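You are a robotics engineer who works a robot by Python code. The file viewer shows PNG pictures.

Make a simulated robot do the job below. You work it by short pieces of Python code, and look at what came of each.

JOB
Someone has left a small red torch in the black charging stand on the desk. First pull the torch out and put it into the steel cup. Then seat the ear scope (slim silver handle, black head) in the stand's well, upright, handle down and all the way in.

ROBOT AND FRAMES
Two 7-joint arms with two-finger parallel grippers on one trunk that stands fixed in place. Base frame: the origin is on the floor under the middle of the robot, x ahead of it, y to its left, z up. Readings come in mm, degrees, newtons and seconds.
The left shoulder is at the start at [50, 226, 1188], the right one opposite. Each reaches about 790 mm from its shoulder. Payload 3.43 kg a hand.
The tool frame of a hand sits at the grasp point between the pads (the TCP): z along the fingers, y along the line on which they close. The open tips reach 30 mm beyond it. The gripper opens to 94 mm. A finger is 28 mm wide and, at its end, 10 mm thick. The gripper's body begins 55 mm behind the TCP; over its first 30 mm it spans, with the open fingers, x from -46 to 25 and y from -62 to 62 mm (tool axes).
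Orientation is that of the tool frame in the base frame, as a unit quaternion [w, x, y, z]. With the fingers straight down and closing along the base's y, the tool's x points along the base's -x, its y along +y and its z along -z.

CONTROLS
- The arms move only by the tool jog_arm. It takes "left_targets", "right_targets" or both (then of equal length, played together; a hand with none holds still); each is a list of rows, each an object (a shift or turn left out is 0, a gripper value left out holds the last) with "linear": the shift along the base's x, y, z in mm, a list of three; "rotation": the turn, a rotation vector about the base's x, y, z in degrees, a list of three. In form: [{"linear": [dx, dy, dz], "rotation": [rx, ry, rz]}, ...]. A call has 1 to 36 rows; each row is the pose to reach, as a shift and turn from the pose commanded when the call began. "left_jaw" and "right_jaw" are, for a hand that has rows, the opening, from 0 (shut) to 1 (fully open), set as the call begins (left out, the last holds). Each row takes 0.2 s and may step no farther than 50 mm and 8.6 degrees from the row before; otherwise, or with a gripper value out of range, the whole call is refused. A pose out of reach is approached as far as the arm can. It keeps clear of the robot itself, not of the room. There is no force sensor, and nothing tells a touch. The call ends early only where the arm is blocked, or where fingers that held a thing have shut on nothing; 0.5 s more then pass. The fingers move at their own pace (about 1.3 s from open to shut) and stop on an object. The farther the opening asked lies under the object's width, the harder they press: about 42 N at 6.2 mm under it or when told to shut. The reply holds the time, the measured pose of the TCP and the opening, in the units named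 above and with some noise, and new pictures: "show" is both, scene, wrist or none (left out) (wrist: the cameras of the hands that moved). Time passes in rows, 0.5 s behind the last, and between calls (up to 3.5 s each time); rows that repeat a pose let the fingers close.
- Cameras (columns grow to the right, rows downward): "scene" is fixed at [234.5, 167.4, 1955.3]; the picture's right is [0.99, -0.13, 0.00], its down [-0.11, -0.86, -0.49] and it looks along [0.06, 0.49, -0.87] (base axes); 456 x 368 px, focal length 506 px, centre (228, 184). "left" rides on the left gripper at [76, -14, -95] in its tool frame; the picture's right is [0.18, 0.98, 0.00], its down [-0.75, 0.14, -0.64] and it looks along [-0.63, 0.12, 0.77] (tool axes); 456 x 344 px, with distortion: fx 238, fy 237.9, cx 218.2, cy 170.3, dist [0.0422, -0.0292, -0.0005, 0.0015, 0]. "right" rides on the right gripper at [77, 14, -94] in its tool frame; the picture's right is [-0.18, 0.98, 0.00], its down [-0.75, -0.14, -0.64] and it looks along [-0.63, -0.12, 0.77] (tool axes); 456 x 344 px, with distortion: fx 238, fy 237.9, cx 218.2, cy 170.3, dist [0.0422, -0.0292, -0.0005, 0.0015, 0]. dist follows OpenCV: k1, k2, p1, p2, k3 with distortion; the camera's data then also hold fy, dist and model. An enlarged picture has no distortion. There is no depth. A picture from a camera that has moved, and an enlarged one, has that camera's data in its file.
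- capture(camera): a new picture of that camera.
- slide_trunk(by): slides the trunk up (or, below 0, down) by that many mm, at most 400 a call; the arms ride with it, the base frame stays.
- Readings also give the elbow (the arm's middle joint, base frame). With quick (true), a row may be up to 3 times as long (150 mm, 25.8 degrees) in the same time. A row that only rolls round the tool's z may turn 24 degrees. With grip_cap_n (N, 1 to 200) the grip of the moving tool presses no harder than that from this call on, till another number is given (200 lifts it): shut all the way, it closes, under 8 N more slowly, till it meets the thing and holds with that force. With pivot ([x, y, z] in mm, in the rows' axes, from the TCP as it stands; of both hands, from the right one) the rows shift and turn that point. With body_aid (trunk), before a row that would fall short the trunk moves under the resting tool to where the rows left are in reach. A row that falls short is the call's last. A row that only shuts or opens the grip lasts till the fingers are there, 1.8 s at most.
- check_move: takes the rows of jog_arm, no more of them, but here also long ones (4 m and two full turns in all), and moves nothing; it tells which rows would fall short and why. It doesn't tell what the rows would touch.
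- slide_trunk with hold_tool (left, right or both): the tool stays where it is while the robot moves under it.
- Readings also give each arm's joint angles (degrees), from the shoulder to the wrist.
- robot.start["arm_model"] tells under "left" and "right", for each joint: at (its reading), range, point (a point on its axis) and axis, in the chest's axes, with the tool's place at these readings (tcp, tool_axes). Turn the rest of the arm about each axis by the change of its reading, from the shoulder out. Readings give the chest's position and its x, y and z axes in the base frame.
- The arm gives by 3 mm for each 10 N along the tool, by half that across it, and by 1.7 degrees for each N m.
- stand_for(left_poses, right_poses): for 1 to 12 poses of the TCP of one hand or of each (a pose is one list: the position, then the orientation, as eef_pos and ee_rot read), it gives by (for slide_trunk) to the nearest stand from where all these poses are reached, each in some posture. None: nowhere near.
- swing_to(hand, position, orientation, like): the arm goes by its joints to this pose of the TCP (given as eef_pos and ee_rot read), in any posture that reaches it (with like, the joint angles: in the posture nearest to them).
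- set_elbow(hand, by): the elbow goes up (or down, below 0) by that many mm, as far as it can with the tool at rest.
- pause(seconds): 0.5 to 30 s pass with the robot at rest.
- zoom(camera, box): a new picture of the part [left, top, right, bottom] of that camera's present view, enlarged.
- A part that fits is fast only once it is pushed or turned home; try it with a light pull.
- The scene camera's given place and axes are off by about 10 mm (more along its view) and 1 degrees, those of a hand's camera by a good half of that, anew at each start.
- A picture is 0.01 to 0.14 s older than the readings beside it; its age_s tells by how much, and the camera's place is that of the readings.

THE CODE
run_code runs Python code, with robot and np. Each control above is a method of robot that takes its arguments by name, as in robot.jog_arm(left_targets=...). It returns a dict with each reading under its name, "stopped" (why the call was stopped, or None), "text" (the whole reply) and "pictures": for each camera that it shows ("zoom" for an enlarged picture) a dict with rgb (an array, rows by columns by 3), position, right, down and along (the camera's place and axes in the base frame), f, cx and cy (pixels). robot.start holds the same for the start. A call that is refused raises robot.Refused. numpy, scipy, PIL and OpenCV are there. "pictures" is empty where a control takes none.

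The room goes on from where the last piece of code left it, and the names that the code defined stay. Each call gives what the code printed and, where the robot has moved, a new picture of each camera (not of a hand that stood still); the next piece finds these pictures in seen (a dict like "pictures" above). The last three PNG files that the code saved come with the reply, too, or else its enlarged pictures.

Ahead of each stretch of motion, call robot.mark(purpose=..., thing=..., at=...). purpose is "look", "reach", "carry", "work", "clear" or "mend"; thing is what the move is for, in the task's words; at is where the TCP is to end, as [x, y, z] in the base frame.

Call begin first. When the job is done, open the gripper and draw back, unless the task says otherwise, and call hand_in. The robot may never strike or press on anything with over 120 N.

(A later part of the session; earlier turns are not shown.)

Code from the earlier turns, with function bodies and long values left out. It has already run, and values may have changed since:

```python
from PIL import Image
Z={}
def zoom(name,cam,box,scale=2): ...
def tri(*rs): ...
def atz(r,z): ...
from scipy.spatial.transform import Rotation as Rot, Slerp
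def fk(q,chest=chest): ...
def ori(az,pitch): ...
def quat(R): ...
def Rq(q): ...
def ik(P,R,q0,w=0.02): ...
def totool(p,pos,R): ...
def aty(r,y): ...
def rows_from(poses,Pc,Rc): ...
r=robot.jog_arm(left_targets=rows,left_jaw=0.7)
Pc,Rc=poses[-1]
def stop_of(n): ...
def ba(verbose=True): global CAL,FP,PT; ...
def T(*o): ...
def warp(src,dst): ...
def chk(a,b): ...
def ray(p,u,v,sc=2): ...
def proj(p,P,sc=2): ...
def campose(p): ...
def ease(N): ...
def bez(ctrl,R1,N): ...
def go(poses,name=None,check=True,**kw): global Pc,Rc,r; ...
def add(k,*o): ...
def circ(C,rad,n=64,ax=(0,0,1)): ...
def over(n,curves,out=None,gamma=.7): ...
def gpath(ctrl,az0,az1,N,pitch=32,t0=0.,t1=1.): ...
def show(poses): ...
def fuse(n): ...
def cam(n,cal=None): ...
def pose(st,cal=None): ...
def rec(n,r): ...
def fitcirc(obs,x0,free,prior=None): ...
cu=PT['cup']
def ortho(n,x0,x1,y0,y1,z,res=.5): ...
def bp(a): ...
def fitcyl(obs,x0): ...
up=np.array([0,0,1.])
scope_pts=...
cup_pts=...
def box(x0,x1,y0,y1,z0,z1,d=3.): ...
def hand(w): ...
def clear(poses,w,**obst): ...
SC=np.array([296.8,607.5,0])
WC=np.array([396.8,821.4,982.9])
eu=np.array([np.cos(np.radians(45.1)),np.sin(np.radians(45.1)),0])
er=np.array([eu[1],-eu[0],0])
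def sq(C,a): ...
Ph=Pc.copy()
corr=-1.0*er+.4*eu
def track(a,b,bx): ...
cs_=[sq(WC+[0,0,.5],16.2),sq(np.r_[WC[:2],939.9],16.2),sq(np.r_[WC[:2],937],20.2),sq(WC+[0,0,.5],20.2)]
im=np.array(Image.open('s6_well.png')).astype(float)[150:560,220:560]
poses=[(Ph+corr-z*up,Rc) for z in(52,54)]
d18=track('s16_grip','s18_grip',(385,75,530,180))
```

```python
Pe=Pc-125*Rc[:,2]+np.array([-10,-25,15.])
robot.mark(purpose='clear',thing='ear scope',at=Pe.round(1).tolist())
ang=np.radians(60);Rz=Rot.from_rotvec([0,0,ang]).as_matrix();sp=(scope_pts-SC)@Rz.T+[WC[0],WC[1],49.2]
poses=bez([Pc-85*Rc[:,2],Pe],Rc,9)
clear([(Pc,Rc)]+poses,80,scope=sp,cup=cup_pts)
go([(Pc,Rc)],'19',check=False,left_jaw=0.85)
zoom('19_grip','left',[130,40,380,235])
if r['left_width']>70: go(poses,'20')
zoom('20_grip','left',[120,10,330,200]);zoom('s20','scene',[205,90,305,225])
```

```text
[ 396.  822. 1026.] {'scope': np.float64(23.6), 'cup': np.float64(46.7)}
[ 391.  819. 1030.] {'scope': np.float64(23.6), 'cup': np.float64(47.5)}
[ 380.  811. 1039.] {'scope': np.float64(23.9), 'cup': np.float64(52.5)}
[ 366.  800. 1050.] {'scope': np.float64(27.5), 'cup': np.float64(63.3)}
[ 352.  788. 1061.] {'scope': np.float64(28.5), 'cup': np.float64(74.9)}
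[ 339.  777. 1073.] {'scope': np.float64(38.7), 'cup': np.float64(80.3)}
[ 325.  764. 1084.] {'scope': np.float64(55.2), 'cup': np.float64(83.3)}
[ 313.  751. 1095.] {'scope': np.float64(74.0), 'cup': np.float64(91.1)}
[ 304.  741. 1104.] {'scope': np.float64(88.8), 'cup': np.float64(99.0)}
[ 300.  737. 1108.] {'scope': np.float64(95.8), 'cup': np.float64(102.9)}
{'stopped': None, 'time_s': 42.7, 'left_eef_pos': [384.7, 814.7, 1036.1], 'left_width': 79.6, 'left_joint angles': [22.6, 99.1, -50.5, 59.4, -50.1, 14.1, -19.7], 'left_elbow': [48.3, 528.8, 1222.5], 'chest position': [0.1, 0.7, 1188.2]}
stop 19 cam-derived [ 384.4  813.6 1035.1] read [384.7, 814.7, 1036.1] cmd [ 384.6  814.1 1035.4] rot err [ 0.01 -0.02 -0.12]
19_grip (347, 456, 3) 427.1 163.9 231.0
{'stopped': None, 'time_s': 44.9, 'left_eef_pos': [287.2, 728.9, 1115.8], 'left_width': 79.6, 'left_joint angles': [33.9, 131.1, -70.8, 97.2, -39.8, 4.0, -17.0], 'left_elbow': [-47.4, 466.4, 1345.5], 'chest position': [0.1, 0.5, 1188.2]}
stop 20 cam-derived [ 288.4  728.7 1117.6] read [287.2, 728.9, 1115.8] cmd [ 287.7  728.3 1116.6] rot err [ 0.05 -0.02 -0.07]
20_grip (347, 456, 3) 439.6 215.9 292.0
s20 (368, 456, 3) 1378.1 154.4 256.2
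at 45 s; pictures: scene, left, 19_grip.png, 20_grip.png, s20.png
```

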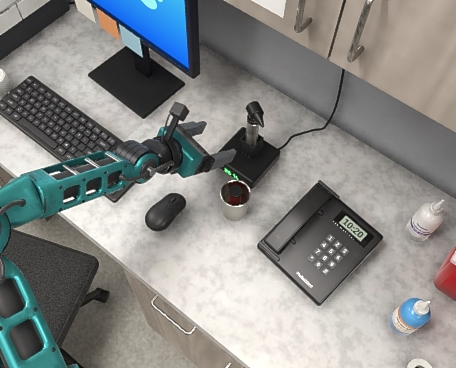

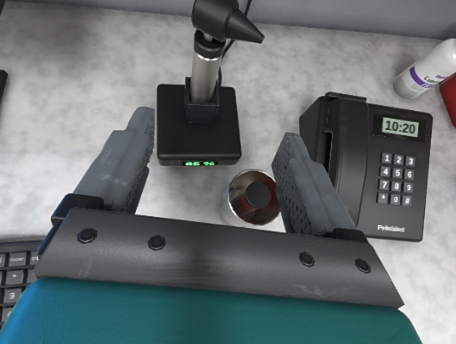

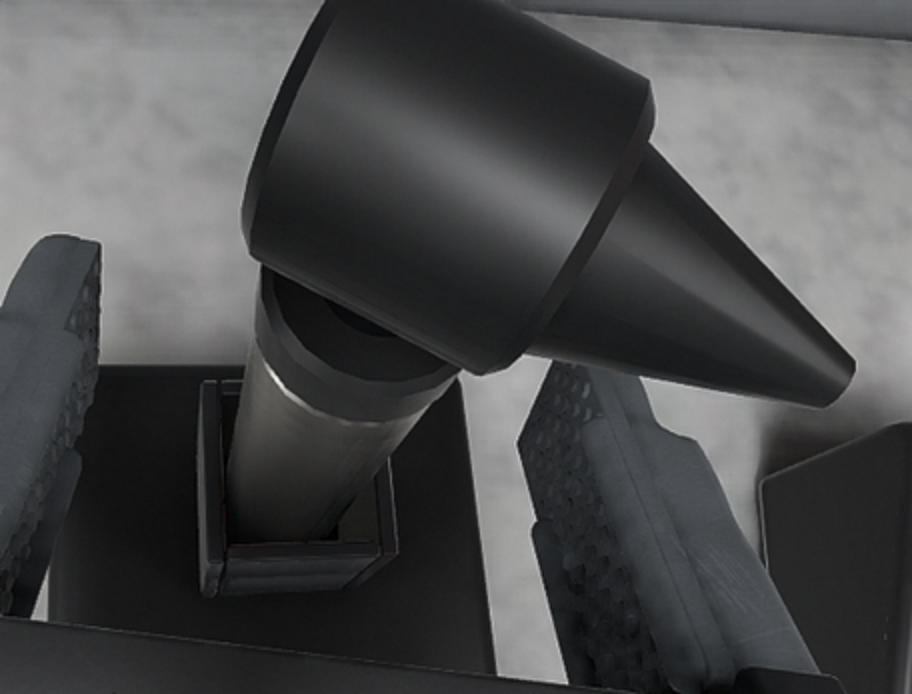

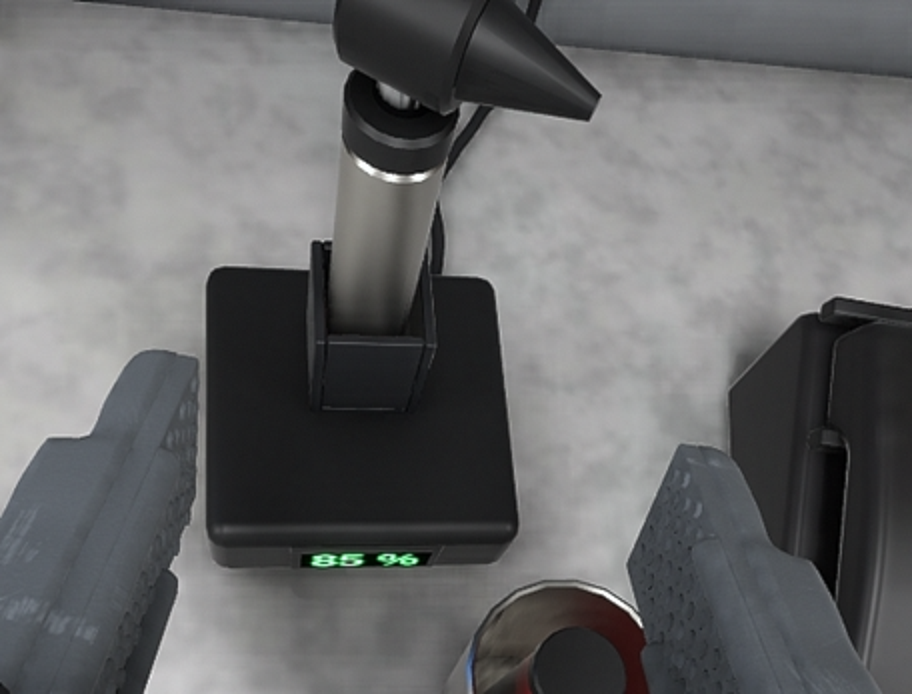

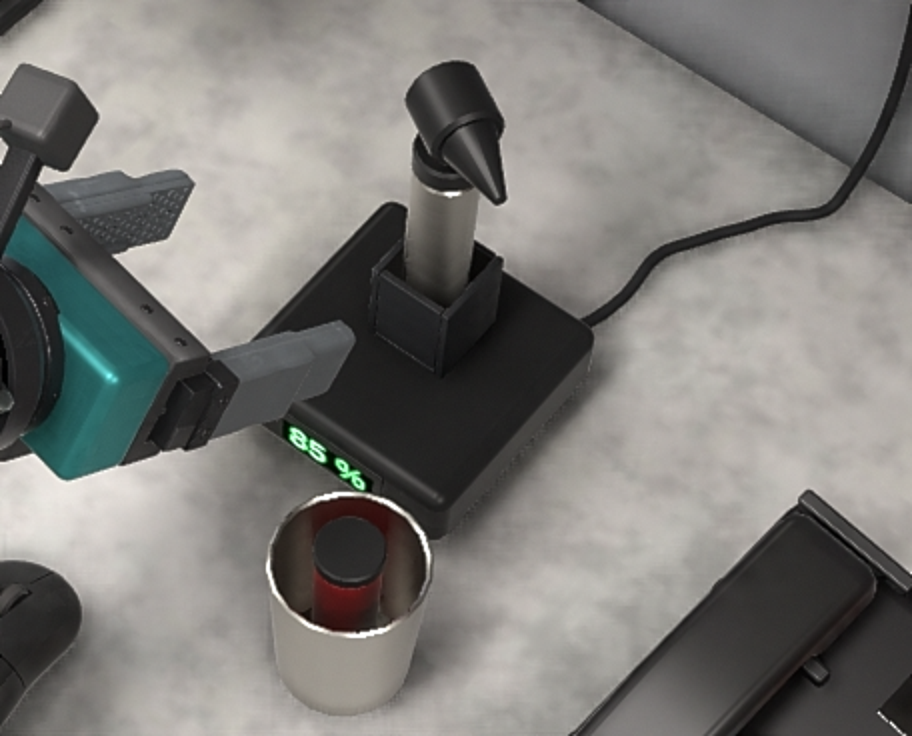

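```python
t=T(('20_grip',594,107),('s20',499,200));print('tip',t,'rise',t[0][2]-PT['tip'][2],'radius from well',np.linalg.norm(t[0][:2]-WC[:2]),'was',np.linalg.norm(PT['tip'][:2]-SC[:2]))
over('s20',[circ(np.r_[WC[:2],1002.3+49.2],14.4),circ(cu,33.7),sq(WC,20)])
Image.fromarray(np.hstack([Z['fulls']['rgb'],seen['scene']['rgb']])).resize((1368,552),Image.BICUBIC).save('end.png')
```

```text
tip (array([ 407.2,  777. , 1090. ]), [0.3, 0.3]) rise 50.46440844285962 radius from well 45.60175435221761 was 45.910801793608854
at 45 s; pictures: s20_o.png, end.png
```

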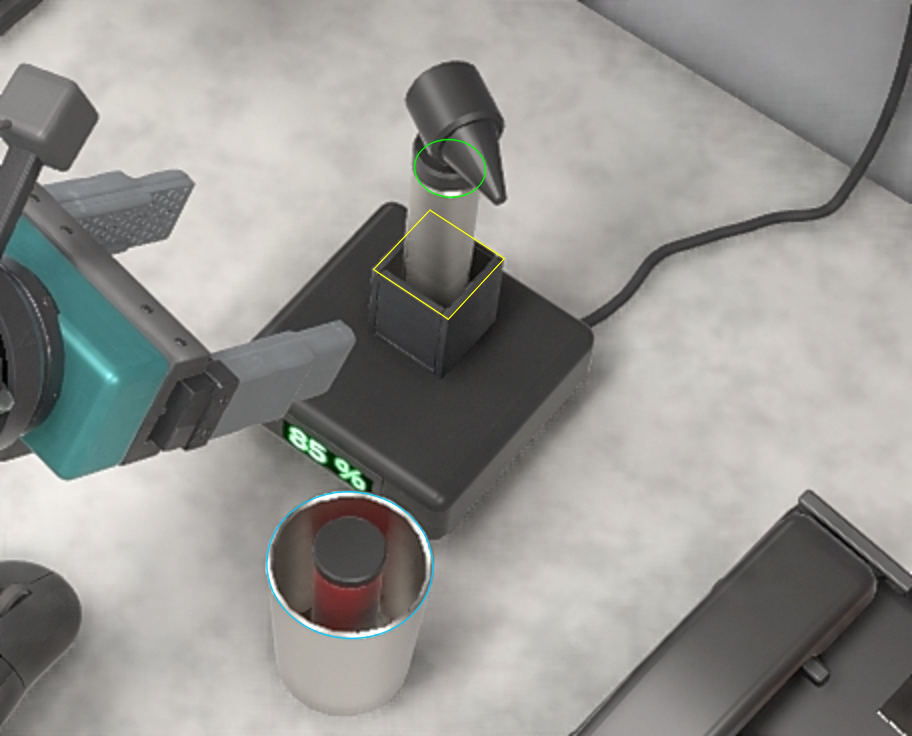

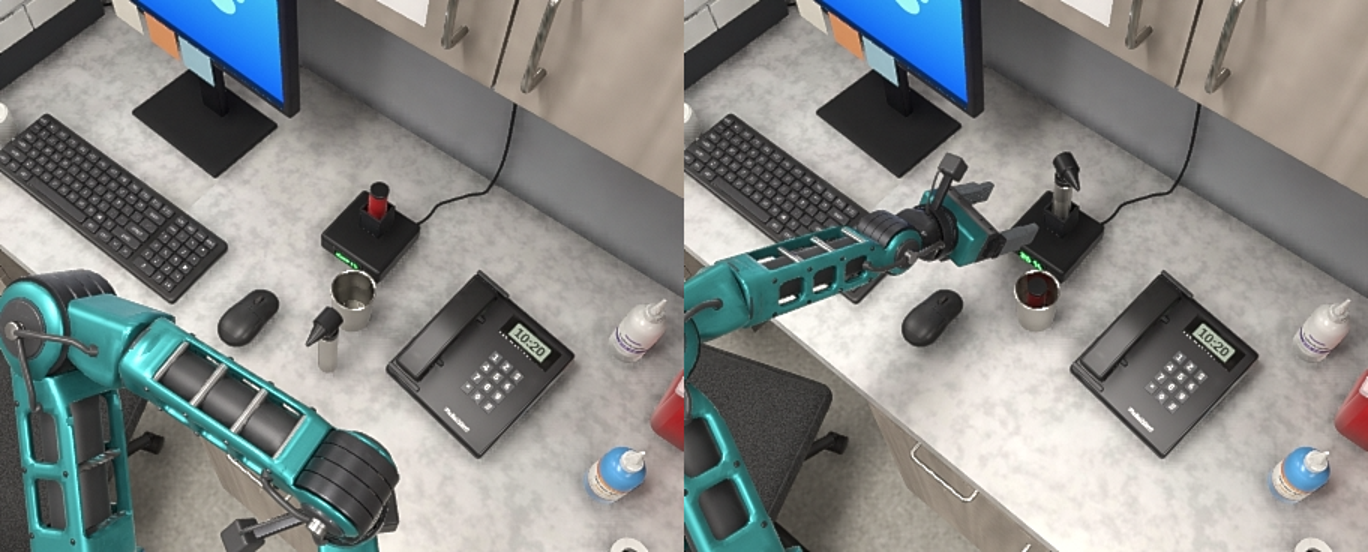

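Request:
hand_in()

```text
Handed in.
```

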